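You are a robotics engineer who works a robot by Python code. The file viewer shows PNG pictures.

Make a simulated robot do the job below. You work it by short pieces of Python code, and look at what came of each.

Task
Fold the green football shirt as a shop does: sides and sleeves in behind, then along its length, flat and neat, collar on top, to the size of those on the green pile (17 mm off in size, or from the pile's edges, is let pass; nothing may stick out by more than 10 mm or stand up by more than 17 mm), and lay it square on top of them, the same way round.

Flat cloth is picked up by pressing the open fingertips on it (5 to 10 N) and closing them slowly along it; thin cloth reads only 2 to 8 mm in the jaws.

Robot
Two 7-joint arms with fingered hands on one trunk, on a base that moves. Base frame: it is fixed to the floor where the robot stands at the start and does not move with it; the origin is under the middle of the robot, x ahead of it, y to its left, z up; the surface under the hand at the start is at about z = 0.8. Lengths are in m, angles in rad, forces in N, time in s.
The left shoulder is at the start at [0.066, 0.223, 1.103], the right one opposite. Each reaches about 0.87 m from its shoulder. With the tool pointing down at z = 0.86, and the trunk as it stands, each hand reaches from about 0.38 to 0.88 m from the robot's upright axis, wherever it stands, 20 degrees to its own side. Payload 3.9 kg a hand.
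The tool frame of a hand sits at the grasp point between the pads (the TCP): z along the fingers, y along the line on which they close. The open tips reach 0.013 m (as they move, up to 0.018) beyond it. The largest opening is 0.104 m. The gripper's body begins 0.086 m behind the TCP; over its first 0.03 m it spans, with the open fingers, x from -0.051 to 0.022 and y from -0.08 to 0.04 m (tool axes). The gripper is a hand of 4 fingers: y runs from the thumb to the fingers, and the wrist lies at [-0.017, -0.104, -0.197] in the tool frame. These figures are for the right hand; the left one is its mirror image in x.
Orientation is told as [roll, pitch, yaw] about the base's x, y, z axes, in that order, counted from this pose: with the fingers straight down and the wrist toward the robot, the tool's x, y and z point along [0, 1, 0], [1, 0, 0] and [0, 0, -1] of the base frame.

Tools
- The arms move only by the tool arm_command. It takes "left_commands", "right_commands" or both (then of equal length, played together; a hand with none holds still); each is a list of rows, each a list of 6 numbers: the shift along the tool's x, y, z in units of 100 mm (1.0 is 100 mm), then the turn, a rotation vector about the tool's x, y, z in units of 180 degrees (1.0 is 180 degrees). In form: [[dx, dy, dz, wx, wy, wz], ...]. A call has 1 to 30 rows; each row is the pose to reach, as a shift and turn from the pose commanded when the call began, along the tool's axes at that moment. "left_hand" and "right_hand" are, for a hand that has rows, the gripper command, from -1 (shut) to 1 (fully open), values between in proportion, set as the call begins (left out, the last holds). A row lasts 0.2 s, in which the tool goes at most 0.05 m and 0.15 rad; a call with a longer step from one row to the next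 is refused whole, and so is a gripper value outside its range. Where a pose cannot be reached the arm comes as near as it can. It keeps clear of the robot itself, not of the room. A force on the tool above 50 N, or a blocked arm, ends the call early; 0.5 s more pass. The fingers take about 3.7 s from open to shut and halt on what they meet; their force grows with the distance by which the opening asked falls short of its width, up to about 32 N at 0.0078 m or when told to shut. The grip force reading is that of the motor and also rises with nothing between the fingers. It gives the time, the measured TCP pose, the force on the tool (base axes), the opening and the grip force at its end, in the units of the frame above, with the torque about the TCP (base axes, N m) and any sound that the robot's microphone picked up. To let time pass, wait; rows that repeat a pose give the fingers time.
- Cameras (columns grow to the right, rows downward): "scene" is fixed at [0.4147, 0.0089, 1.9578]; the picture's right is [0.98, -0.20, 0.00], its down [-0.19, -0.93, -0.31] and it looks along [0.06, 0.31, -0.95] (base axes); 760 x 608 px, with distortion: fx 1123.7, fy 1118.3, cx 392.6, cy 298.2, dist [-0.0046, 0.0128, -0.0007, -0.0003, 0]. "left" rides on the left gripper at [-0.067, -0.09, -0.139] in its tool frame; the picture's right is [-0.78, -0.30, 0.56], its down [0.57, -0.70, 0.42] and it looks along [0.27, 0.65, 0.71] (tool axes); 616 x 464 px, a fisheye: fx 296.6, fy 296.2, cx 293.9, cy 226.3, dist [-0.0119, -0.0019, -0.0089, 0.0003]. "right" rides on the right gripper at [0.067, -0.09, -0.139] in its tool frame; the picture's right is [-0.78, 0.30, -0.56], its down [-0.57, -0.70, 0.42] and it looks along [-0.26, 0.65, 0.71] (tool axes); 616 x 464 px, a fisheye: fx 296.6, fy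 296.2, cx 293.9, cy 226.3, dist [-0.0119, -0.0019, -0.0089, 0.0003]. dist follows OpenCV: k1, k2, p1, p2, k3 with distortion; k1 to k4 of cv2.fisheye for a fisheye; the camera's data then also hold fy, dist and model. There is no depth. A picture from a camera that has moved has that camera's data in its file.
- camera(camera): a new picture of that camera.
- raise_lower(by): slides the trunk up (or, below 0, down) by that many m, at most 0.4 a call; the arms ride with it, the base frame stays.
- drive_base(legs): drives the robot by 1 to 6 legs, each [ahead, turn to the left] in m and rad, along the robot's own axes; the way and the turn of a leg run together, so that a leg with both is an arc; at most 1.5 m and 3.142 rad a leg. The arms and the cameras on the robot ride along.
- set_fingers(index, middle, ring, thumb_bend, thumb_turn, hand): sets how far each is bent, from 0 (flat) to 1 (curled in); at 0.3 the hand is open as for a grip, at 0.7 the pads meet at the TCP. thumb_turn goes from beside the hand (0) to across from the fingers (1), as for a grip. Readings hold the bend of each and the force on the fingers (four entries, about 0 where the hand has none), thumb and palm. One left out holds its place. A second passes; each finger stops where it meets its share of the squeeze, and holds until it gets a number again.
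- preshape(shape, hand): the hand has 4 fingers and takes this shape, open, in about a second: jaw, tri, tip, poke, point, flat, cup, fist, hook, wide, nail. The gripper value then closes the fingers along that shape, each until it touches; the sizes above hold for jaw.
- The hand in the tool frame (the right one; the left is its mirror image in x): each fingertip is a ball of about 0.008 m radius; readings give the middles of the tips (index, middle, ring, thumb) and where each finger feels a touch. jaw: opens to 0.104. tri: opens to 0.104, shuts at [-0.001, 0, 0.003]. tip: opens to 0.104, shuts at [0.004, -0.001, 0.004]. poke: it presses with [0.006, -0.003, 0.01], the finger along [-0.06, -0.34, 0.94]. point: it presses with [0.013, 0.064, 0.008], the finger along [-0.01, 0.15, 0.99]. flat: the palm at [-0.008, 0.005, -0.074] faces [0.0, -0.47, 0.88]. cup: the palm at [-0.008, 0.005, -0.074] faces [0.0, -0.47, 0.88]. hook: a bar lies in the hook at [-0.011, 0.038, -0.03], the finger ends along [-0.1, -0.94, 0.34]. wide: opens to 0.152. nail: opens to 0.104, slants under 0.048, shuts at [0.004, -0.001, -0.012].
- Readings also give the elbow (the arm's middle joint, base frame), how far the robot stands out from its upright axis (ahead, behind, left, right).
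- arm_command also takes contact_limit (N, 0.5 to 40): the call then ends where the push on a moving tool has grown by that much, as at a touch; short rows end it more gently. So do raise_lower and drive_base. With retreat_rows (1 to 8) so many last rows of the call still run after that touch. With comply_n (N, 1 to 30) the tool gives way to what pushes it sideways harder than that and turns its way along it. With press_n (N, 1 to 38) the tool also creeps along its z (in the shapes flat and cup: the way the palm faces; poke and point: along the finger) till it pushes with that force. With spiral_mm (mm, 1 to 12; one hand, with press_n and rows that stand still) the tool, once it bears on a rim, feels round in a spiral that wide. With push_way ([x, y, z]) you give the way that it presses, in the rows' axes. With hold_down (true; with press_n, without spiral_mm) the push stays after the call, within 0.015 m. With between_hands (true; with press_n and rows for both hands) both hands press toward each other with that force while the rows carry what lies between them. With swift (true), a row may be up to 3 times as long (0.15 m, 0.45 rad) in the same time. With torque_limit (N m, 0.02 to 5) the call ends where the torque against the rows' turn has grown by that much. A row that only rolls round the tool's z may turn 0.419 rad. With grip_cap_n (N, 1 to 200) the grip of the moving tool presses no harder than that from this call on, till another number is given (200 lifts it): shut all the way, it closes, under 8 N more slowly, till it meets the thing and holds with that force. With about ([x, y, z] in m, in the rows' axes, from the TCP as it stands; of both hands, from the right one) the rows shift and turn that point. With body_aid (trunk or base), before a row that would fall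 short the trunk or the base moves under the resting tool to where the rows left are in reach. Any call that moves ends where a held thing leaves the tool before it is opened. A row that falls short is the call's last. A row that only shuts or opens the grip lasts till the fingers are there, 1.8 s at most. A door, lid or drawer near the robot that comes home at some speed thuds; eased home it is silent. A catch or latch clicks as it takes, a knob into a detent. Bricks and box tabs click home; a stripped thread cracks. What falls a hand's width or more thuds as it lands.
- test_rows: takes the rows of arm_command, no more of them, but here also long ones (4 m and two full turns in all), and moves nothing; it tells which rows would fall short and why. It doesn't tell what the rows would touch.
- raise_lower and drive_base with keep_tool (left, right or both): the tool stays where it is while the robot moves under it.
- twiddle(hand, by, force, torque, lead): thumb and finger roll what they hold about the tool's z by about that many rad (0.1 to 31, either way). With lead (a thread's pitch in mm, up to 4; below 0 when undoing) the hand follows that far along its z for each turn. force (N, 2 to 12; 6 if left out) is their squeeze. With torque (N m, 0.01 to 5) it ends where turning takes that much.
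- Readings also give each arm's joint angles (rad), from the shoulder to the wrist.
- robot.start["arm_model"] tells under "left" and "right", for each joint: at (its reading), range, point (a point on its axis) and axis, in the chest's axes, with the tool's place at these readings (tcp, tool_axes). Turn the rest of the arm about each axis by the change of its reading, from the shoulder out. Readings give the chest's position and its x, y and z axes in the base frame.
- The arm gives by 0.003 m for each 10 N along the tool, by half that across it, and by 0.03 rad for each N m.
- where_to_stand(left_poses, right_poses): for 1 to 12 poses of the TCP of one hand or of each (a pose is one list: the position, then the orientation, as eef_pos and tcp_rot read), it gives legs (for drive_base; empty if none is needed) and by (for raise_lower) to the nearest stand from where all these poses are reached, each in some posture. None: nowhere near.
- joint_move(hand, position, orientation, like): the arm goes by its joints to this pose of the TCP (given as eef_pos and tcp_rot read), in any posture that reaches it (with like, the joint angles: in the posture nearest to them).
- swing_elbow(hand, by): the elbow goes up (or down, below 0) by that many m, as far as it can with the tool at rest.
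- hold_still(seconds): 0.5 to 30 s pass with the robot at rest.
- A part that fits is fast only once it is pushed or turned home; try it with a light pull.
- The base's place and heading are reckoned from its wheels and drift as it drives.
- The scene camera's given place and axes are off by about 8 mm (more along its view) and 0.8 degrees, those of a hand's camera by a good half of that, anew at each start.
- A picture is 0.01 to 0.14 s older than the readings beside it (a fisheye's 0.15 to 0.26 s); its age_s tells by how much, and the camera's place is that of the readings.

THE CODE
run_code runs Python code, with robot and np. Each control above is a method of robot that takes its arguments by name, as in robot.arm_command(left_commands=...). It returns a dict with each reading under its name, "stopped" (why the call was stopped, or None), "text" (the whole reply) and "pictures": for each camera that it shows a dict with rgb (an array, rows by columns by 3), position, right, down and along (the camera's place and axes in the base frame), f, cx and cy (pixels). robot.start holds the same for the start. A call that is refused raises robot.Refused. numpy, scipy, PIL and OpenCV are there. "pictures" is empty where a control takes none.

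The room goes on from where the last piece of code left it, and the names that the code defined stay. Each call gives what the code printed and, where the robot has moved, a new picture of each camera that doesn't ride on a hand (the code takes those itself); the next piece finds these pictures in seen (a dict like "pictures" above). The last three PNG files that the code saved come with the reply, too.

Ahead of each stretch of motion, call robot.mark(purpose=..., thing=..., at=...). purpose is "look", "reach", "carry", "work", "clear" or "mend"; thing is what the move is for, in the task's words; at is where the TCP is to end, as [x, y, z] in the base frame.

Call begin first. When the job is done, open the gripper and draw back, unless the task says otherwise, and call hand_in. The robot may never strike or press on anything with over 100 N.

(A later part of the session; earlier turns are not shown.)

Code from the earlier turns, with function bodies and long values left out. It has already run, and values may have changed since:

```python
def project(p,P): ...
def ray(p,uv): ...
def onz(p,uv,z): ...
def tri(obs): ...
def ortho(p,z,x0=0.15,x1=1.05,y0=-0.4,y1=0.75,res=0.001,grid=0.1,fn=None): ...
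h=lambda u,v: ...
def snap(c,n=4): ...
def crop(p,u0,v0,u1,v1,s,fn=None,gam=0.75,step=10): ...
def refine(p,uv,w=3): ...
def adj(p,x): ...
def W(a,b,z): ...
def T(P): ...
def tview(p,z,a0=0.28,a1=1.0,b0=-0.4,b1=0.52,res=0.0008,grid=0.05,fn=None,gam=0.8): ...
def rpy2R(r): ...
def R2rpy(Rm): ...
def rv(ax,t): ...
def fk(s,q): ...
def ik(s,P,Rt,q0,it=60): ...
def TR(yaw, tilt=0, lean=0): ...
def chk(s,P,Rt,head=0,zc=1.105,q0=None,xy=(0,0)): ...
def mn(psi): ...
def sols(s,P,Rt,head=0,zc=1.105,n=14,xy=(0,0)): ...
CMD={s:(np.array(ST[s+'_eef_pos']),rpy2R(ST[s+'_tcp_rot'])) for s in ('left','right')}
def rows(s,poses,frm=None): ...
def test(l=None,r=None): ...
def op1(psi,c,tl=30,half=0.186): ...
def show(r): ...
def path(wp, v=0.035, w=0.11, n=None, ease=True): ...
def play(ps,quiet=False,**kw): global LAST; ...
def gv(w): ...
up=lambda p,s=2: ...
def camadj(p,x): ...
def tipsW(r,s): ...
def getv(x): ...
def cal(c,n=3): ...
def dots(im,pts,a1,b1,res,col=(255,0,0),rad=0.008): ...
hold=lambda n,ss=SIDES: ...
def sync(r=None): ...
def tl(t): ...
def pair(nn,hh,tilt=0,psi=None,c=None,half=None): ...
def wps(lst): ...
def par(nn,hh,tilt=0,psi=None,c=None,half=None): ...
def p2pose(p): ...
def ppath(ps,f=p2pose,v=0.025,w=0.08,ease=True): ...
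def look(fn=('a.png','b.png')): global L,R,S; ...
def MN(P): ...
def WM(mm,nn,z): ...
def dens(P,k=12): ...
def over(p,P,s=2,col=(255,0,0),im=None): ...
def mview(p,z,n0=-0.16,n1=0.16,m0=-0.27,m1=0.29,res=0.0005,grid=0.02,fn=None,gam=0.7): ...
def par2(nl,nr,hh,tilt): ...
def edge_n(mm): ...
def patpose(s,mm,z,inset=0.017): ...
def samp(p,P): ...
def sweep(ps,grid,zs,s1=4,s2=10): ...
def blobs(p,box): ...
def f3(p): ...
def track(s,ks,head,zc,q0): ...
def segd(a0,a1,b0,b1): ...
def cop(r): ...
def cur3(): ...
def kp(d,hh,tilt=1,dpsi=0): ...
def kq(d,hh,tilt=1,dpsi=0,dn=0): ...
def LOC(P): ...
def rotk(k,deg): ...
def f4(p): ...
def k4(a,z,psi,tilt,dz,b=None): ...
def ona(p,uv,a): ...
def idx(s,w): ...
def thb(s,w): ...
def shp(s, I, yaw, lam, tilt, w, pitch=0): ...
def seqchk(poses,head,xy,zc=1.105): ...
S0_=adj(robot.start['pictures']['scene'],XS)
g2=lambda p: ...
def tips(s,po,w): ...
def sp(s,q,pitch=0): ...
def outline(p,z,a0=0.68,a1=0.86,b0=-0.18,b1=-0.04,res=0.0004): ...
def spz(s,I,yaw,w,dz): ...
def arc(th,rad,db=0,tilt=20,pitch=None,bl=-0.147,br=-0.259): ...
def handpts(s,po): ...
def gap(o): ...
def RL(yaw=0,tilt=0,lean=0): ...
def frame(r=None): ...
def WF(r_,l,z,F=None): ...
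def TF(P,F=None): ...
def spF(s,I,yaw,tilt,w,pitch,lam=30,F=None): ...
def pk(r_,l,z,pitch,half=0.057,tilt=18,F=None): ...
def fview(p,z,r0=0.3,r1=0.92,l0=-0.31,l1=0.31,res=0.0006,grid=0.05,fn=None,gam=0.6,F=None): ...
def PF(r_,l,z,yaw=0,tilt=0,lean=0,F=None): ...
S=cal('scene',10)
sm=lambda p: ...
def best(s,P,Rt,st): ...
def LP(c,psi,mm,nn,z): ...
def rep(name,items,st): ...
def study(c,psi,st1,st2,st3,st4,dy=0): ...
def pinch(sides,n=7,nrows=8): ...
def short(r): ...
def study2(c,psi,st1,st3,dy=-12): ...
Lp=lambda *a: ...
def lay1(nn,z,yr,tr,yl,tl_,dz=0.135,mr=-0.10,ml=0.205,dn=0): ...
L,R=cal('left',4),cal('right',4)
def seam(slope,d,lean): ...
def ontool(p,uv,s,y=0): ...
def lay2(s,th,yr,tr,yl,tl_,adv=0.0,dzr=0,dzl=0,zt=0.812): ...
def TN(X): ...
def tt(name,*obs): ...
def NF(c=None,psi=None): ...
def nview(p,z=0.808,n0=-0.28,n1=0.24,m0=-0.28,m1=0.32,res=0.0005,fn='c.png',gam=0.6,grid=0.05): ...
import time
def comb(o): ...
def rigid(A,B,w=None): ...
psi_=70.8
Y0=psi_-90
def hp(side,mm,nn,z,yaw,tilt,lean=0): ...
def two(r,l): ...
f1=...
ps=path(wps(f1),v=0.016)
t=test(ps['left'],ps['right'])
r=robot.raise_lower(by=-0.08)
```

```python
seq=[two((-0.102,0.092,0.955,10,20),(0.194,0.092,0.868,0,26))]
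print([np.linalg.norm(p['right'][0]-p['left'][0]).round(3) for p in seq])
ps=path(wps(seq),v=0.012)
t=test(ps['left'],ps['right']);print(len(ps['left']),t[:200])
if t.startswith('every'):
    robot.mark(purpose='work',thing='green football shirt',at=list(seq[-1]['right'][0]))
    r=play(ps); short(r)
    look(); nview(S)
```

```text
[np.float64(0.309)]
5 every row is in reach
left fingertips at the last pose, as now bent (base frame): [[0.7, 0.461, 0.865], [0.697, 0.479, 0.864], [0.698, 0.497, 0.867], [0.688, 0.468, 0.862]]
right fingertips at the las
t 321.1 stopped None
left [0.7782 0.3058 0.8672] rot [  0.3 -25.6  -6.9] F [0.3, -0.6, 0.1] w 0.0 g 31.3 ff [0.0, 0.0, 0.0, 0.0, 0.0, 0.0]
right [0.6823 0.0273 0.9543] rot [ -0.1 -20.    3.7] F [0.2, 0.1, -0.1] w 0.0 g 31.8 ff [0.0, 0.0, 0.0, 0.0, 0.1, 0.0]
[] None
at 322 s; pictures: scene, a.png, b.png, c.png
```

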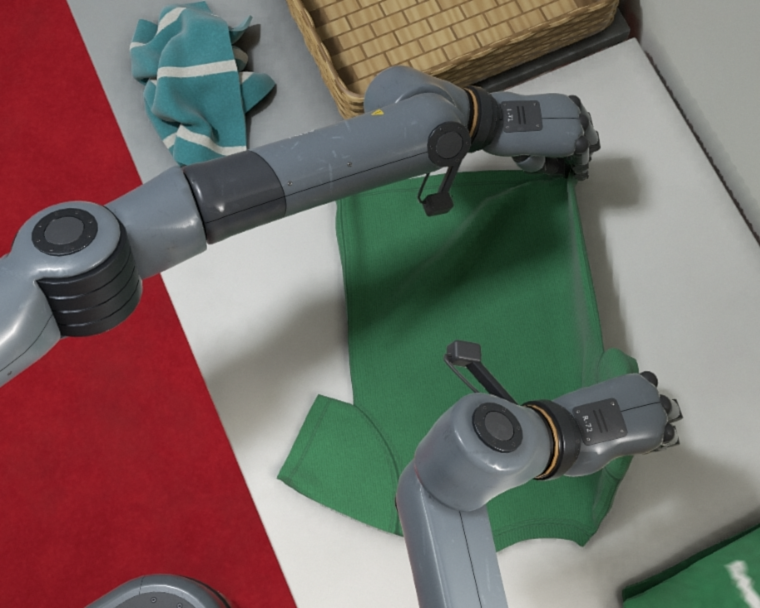

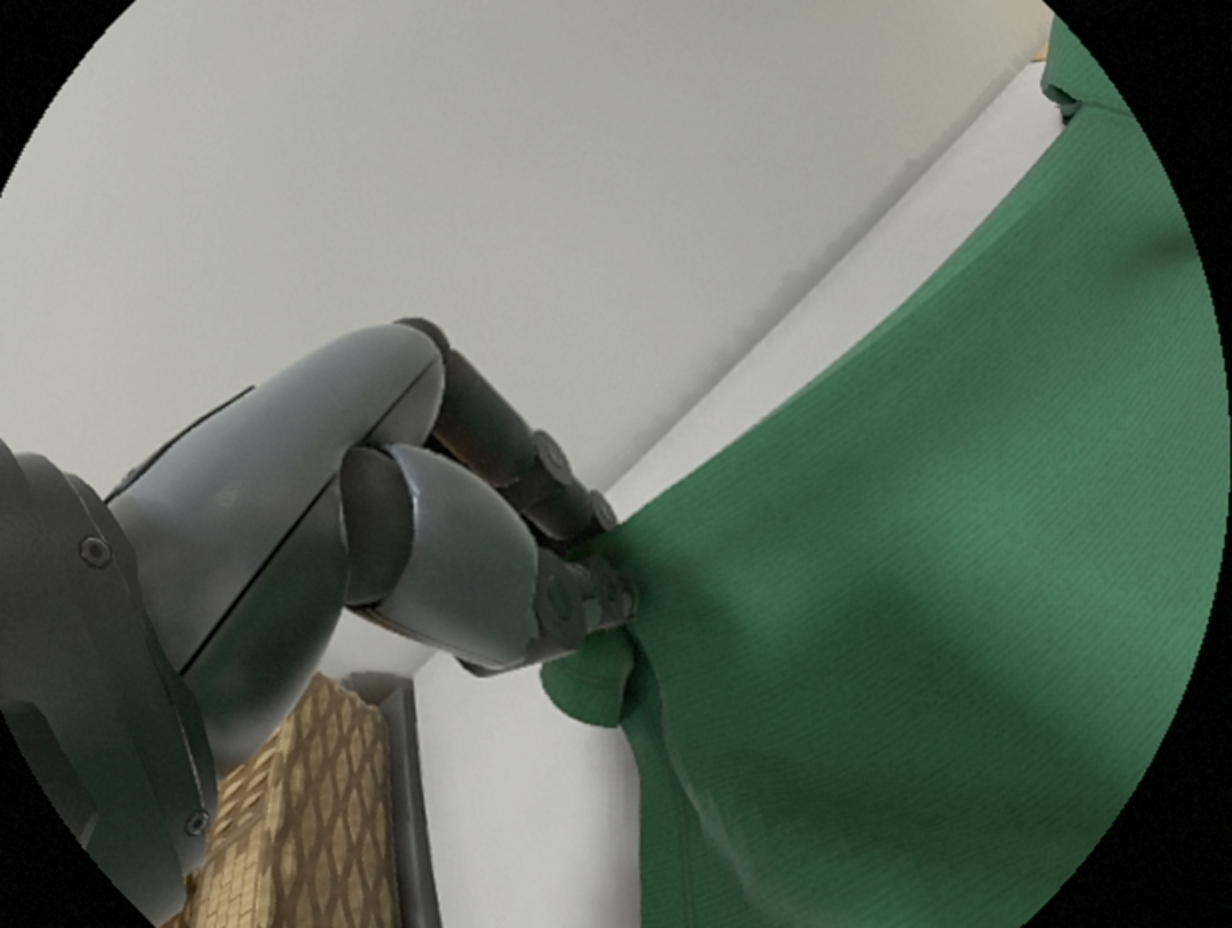

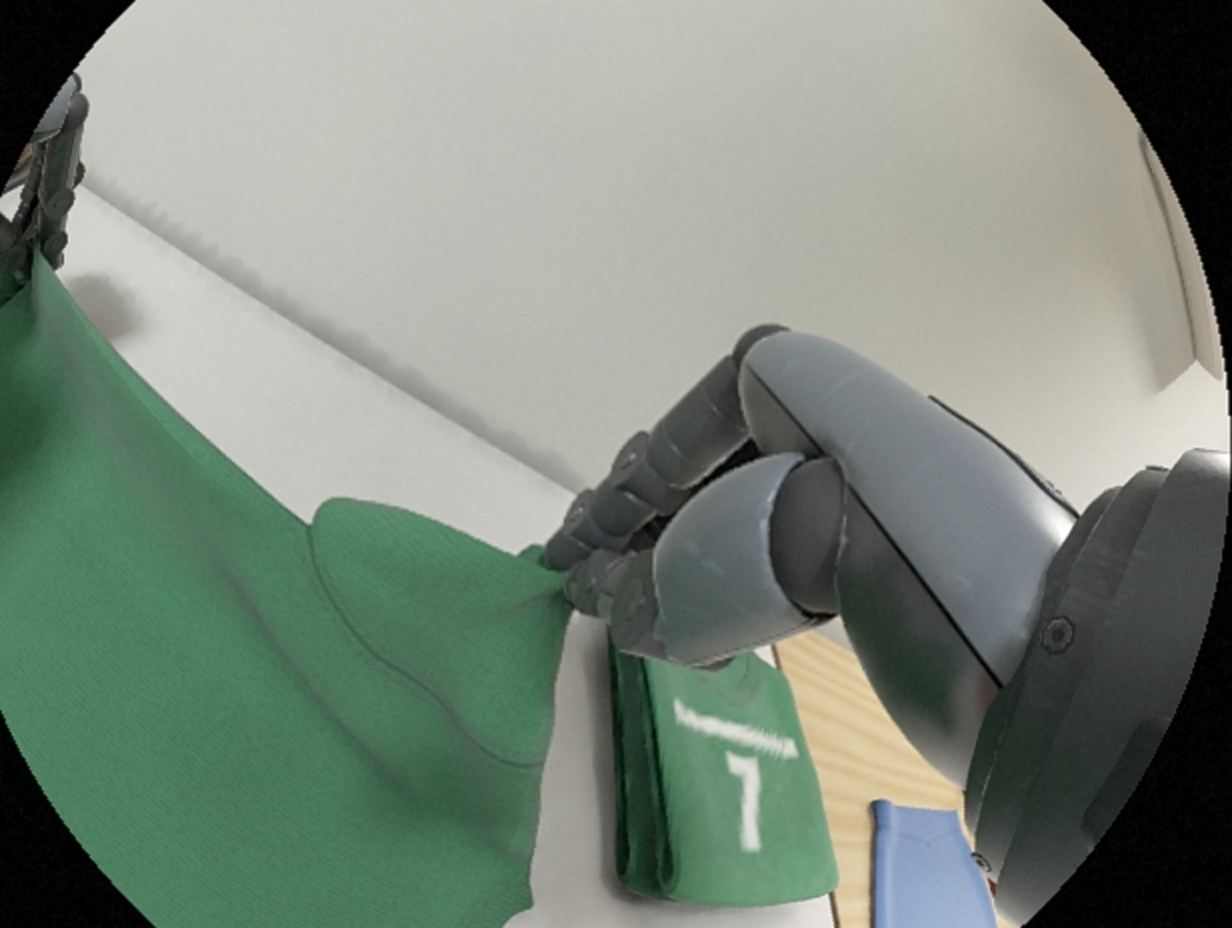

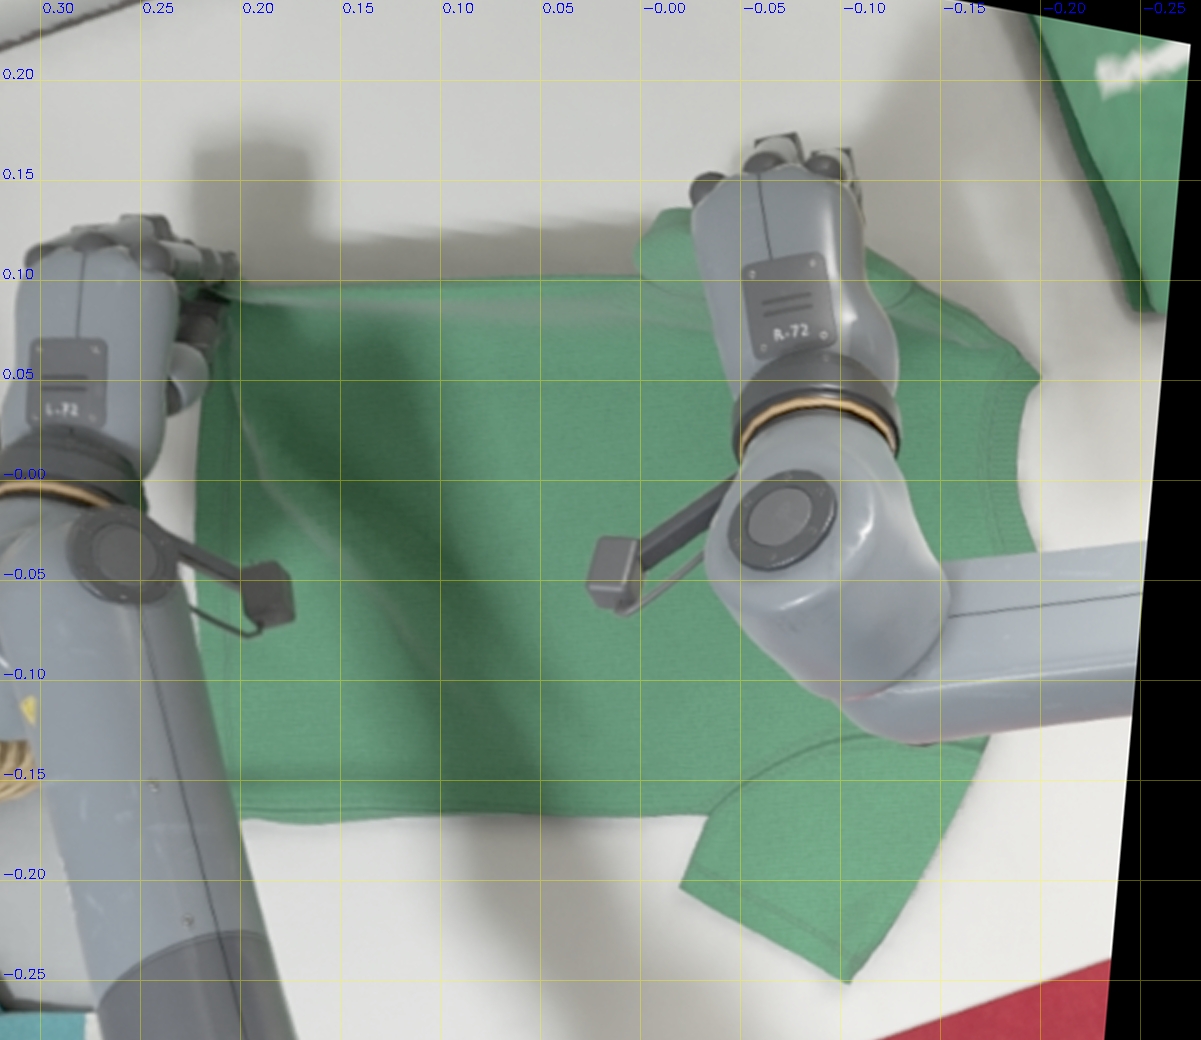

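```python
tview(S0_ if 'dist' in S0_ else S0_,0.808,0.3,0.95,-0.25,0.45,0.0007,0.05,'c.png')
nview(L,n0=-0.1,n1=0.15,m0=0.0,m1=0.28,res=0.0003,fn='d.png',gam=0.5)
crop(S,380,150,620,340,5,'e.png',step=20,gam=0.5);
```

```text
at 322 s; pictures: c.png, d.png, e.png
```

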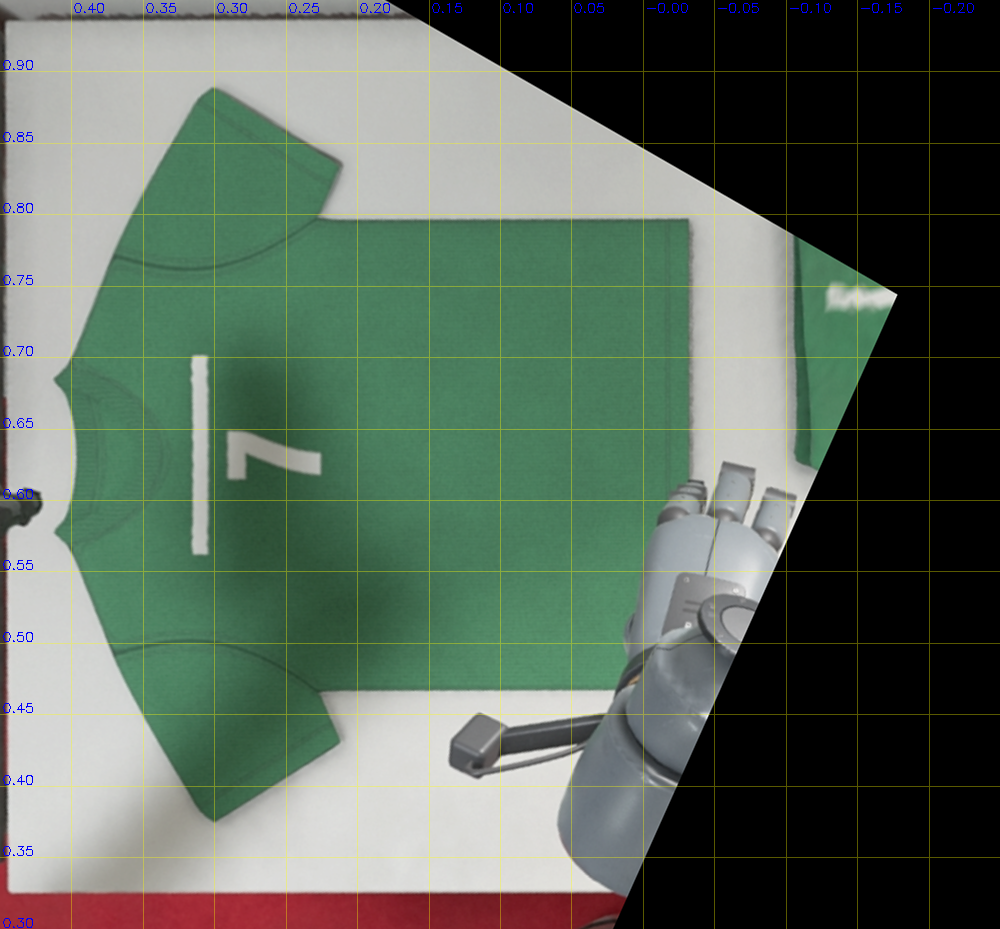

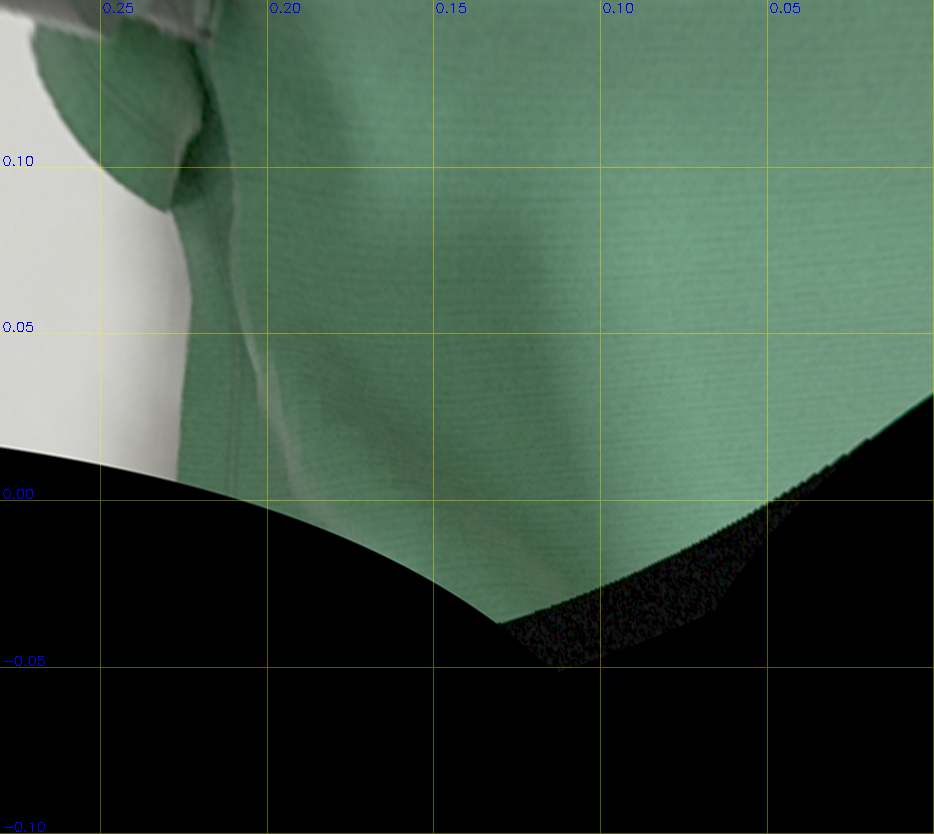

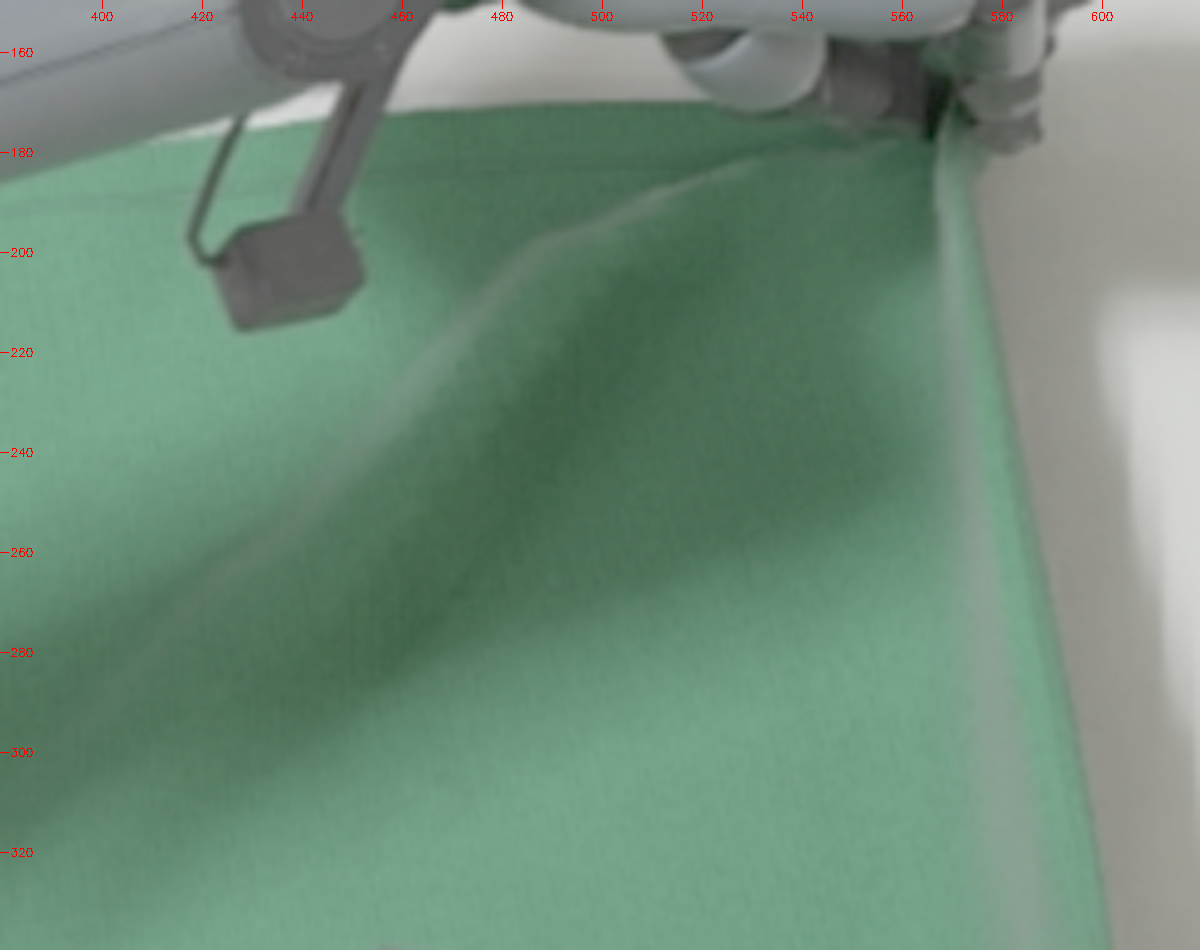

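```python
seq=[two((-0.130,0.106,0.950,10,20),(0.166,0.106,0.864,0,26))]
ps=path(wps(seq),v=0.009)
t=test(ps['left'],ps['right']);print(len(ps['left']),t[:200])
if t.startswith('every'):
    robot.mark(purpose='work',thing='green football shirt',at=list(seq[-1]['right'][0]))
    r=play(ps); short(r)
    look(); nview(S)
```

```text
5 every row is in reach
left fingertips at the last pose, as now bent (base frame): [[0.711, 0.431, 0.861], [0.707, 0.45, 0.86], [0.709, 0.468, 0.863], [0.699, 0.439, 0.858]]
right fingertips at the las
t 323.2 stopped None
left [0.7823 0.2755 0.8636] rot [  0.3 -25.6  -6.9] F [0.2, -0.3, 0.2] w 0.0 g 31.4 ff [0.0, 0.0, 0.1, 0.1, 0.0, 0.0]
right [ 0.6863 -0.0037  0.9496] rot [ -0.1 -20.    3.7] F [0.2, 0.4, 0.1] w 0.0 g 32.1 ff [0.0, 0.0, 0.0, 0.0, 0.1, 0.0]
[] None
at 324 s; pictures: scene, a.png, b.png, c.png
```

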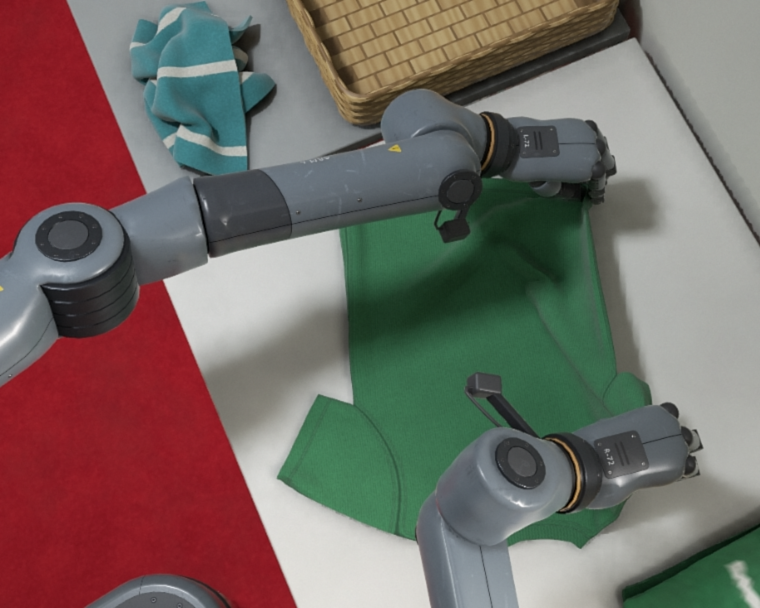

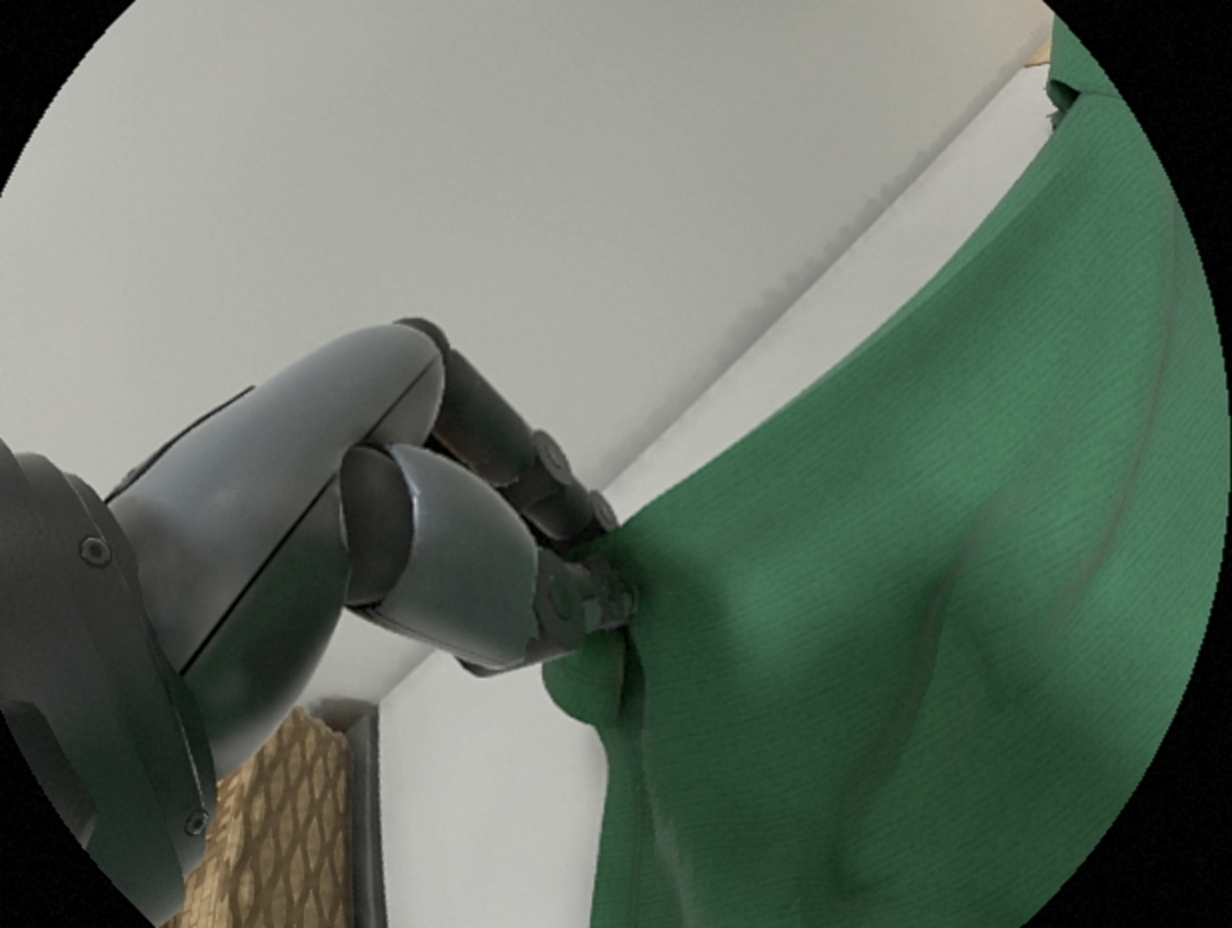

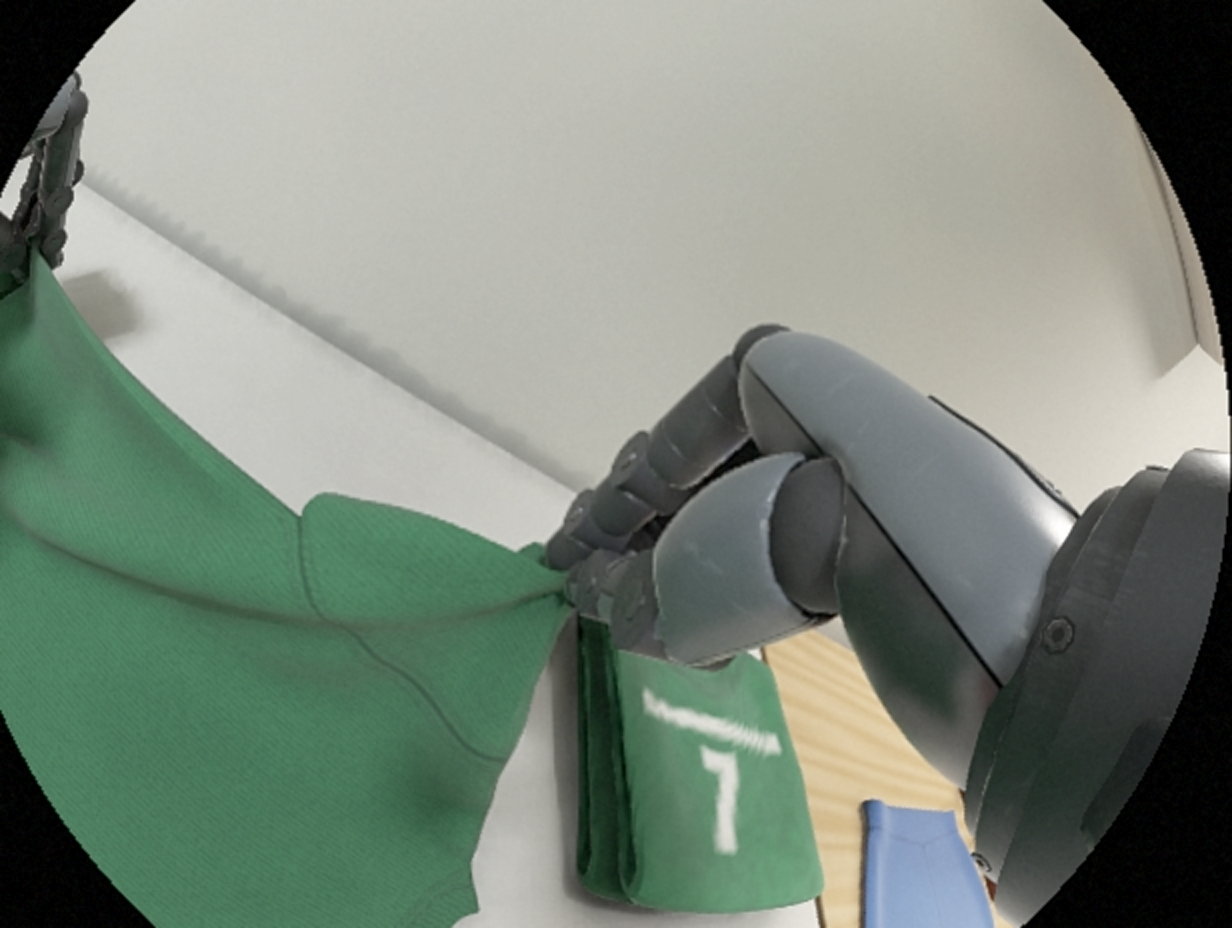

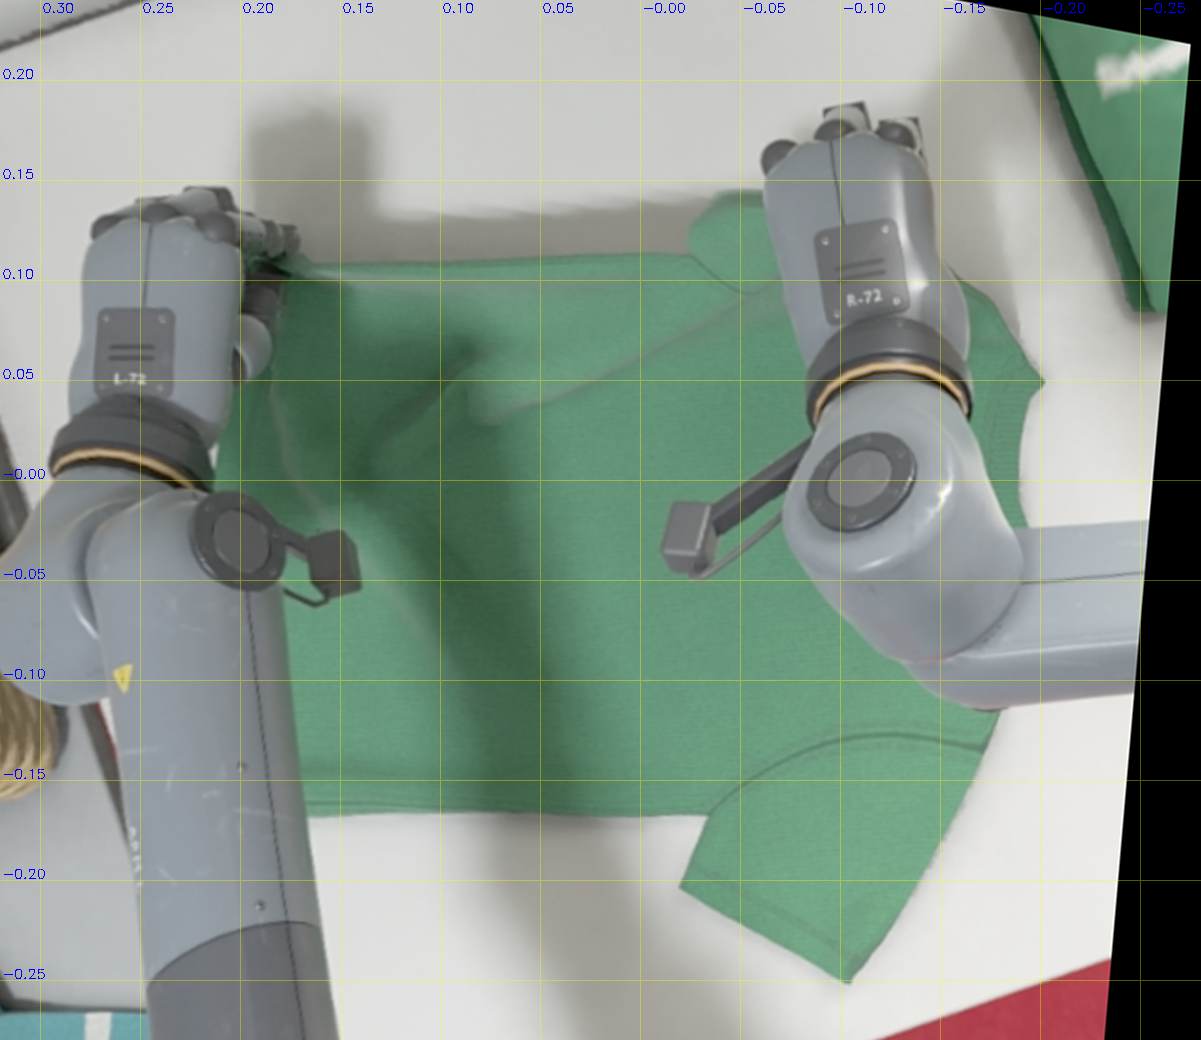

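```python
f1=[two((-0.098,0.098,0.953,10,20),(0.199,0.100,0.866,0,26)),
    two((-0.100,0.055,0.945,7,24),(0.197,0.085,0.868,0,28)),
    two((-0.100,0.005,0.905,4,28),(0.196,0.068,0.860,0,30)),
    two((-0.100,-0.030,0.862,2,30),(0.195,0.054,0.848,0,30))]
print([np.linalg.norm(p['right'][0]-p['left'][0]).round(3) for p in f1])
ps=path(wps(f1),v=0.015)
t=test(ps['left'],ps['right']);print(len(ps['left']),t[:200])
if t.startswith('every'):
    robot.mark(purpose='work',thing='green football shirt',at=list(f1[-1]['right'][0]))
    r=play(ps); short(r); time.sleep(0.3)
    look(); nview(S)
```

```text
[np.float64(0.309), np.float64(0.308), np.float64(0.306), np.float64(0.307)]
17 left hand would fall short: row 3, 4 (row 3: the arm is stretched; short by 0.007 m and 0.0 rad; another posture of the arm reaches the last pose; with body_aid the robot looks for a place from which
at 324 s; pictures: scene
```

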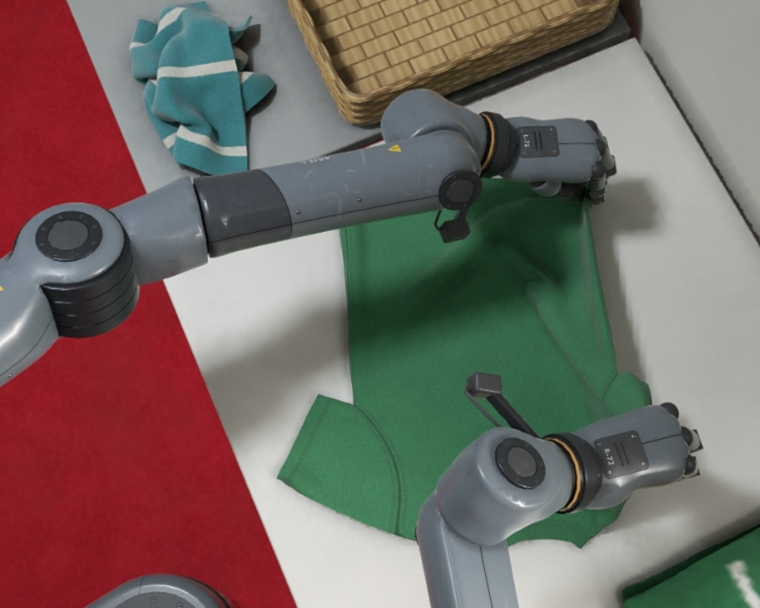

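```python
f1=[two((-0.096,0.086,0.957,10,21),(0.202,0.088,0.868,0,30))]
print([np.linalg.norm(p['right'][0]-p['left'][0]).round(3) for p in f1])
ps=path(wps(f1),v=0.012)
t=test(ps['left'],ps['right']);print(len(ps['left']),t[:200])
if t.startswith('every'):
    robot.mark(purpose='work',thing='green football shirt',at=list(f1[-1]['right'][0]))
    r=play(ps); short(r); time.sleep(0.3)
    look(); nview(S)
```

```text
[np.float64(0.311)]
5 every row is in reach
left fingertips at the last pose, as now bent (base frame): [[0.697, 0.469, 0.866], [0.694, 0.488, 0.864], [0.695, 0.506, 0.867], [0.686, 0.476, 0.861]]
right fingertips at the l
t 325.3 stopped None
left [0.7769 0.3147 0.8672] rot [  0.  -29.5  -6.7] F [0.3, -0.5, 0.1] w 0.0 g 32.3 ff [0.0, 0.1, 0.1, 0.0, 0.0, 0.0]
right [0.6784 0.0344 0.9562] rot [ -0.3 -20.9   3.3] F [0.3, 0.0, -0.1] w 0.0 g 31.7 ff [0.0, 0.0, 0.0, 0.0, 0.0, 0.0]
[] None
at 326 s; pictures: scene, a.png, b.png, c.png
```

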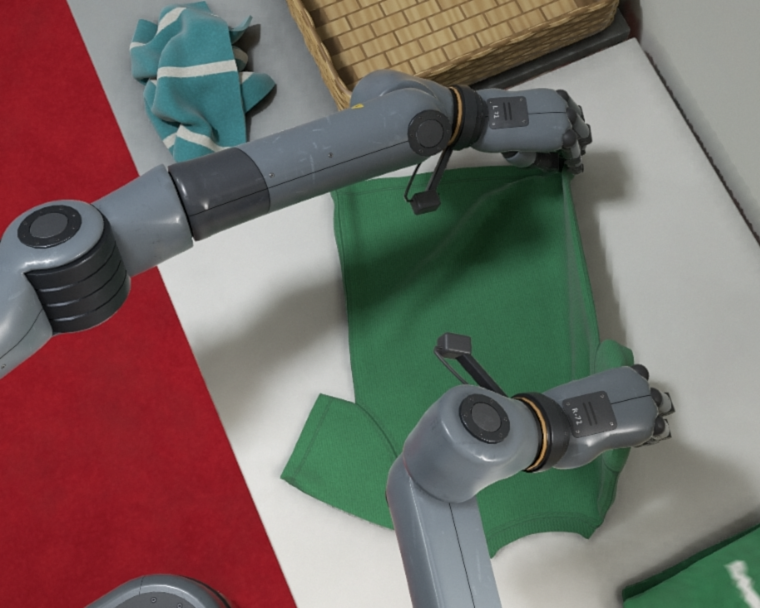

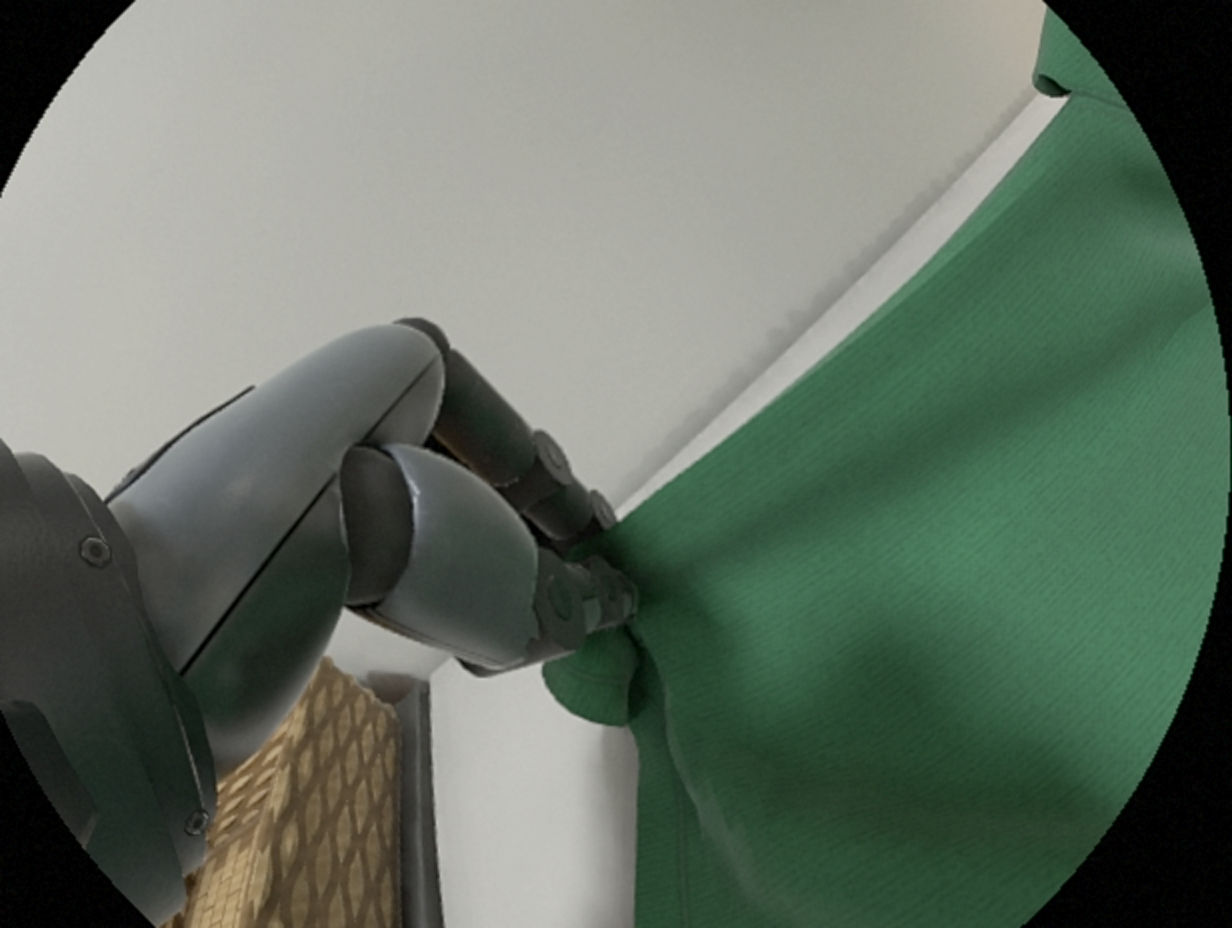

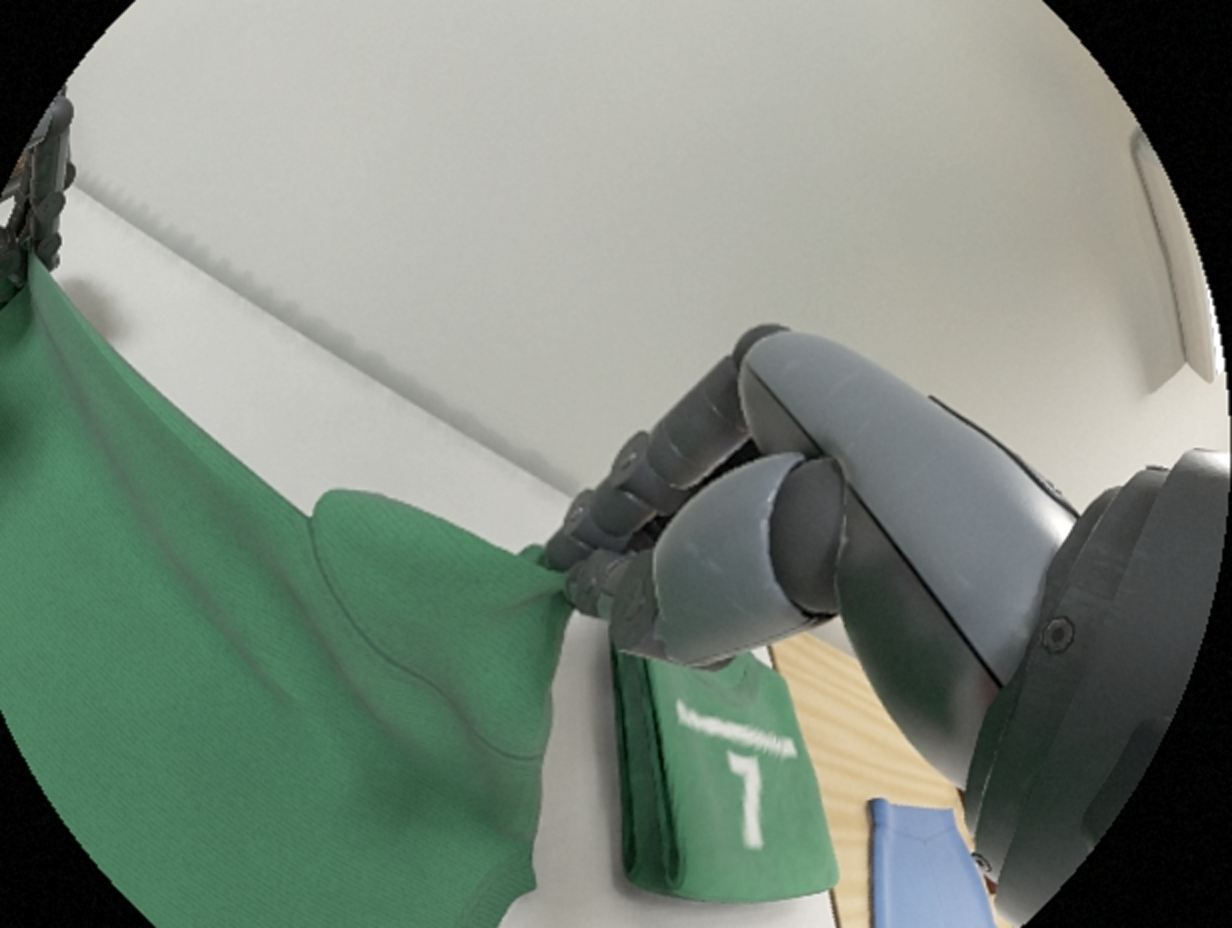

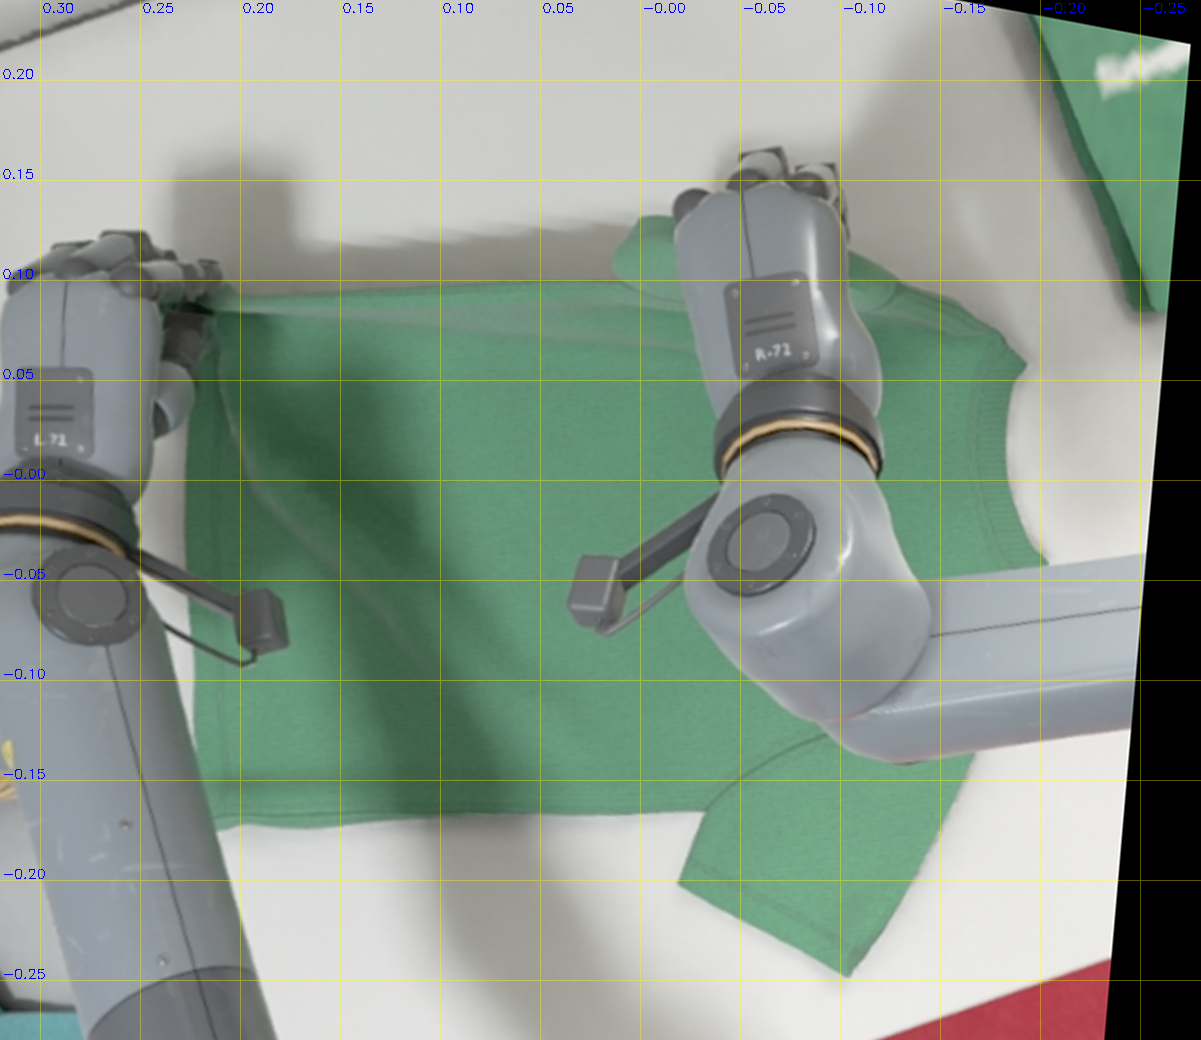

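```python
c_=tuple(T(Lp(0,0.001,0))[:2]); psi_=72.6; Y0=psi_-90
print(TN(CMD['right'][0]),TN(CMD['left'][0]))
f1=[two((-0.100,0.050,0.945,7,24),(0.193,0.085,0.868,0,30)),
    two((-0.100,0.003,0.905,4,28),(0.193,0.070,0.860,0,30)),
    two((-0.099,-0.030,0.862,2,30),(0.193,0.054,0.848,0,30))]
print([np.linalg.norm(p['right'][0]-p['left'][0]).round(3) for p in f1])
ps=path(wps(f1),v=0.015)
t=test(ps['left'],ps['right']);print(len(ps['left']),t[:200])
if t.startswith('every'):
    robot.mark(purpose='work',thing='green football shirt',at=list(f1[-1]['right'][0]))
    r=play(ps); short(r); time.sleep(0.3)
    look(); nview(S)
```

```text
[ 0.082 -0.099  0.957] [0.093 0.199 0.868]
[np.float64(0.305), np.float64(0.304), np.float64(0.304)]
13 every row is in reach
left fingertips at the last pose, as now bent (base frame): [[0.658, 0.467, 0.846], [0.654, 0.485, 0.844], [0.655, 0.503, 0.847], [0.645, 0.474, 0.841]]
right fingertips at the l
t 328.8 stopped None
left [0.7383 0.3209 0.8474] rot [ -0.1 -29.8  -5. ] F [0.4, -0.3, 0.2] w 0.0 g 32.2 ff [0.0, 0.0, 0.0, 0.0, 0.0, 0.0]
right [0.5721 0.0677 0.861 ] rot [ -0.1 -30.1  -2.8] F [0.2, 0.0, 0.2] w 0.0 g 31.9 ff [0.1, 0.0, 0.0, 0.0, 0.0, 0.0]
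[] None
at 329 s; pictures: scene, a.png, b.png, c.png
```

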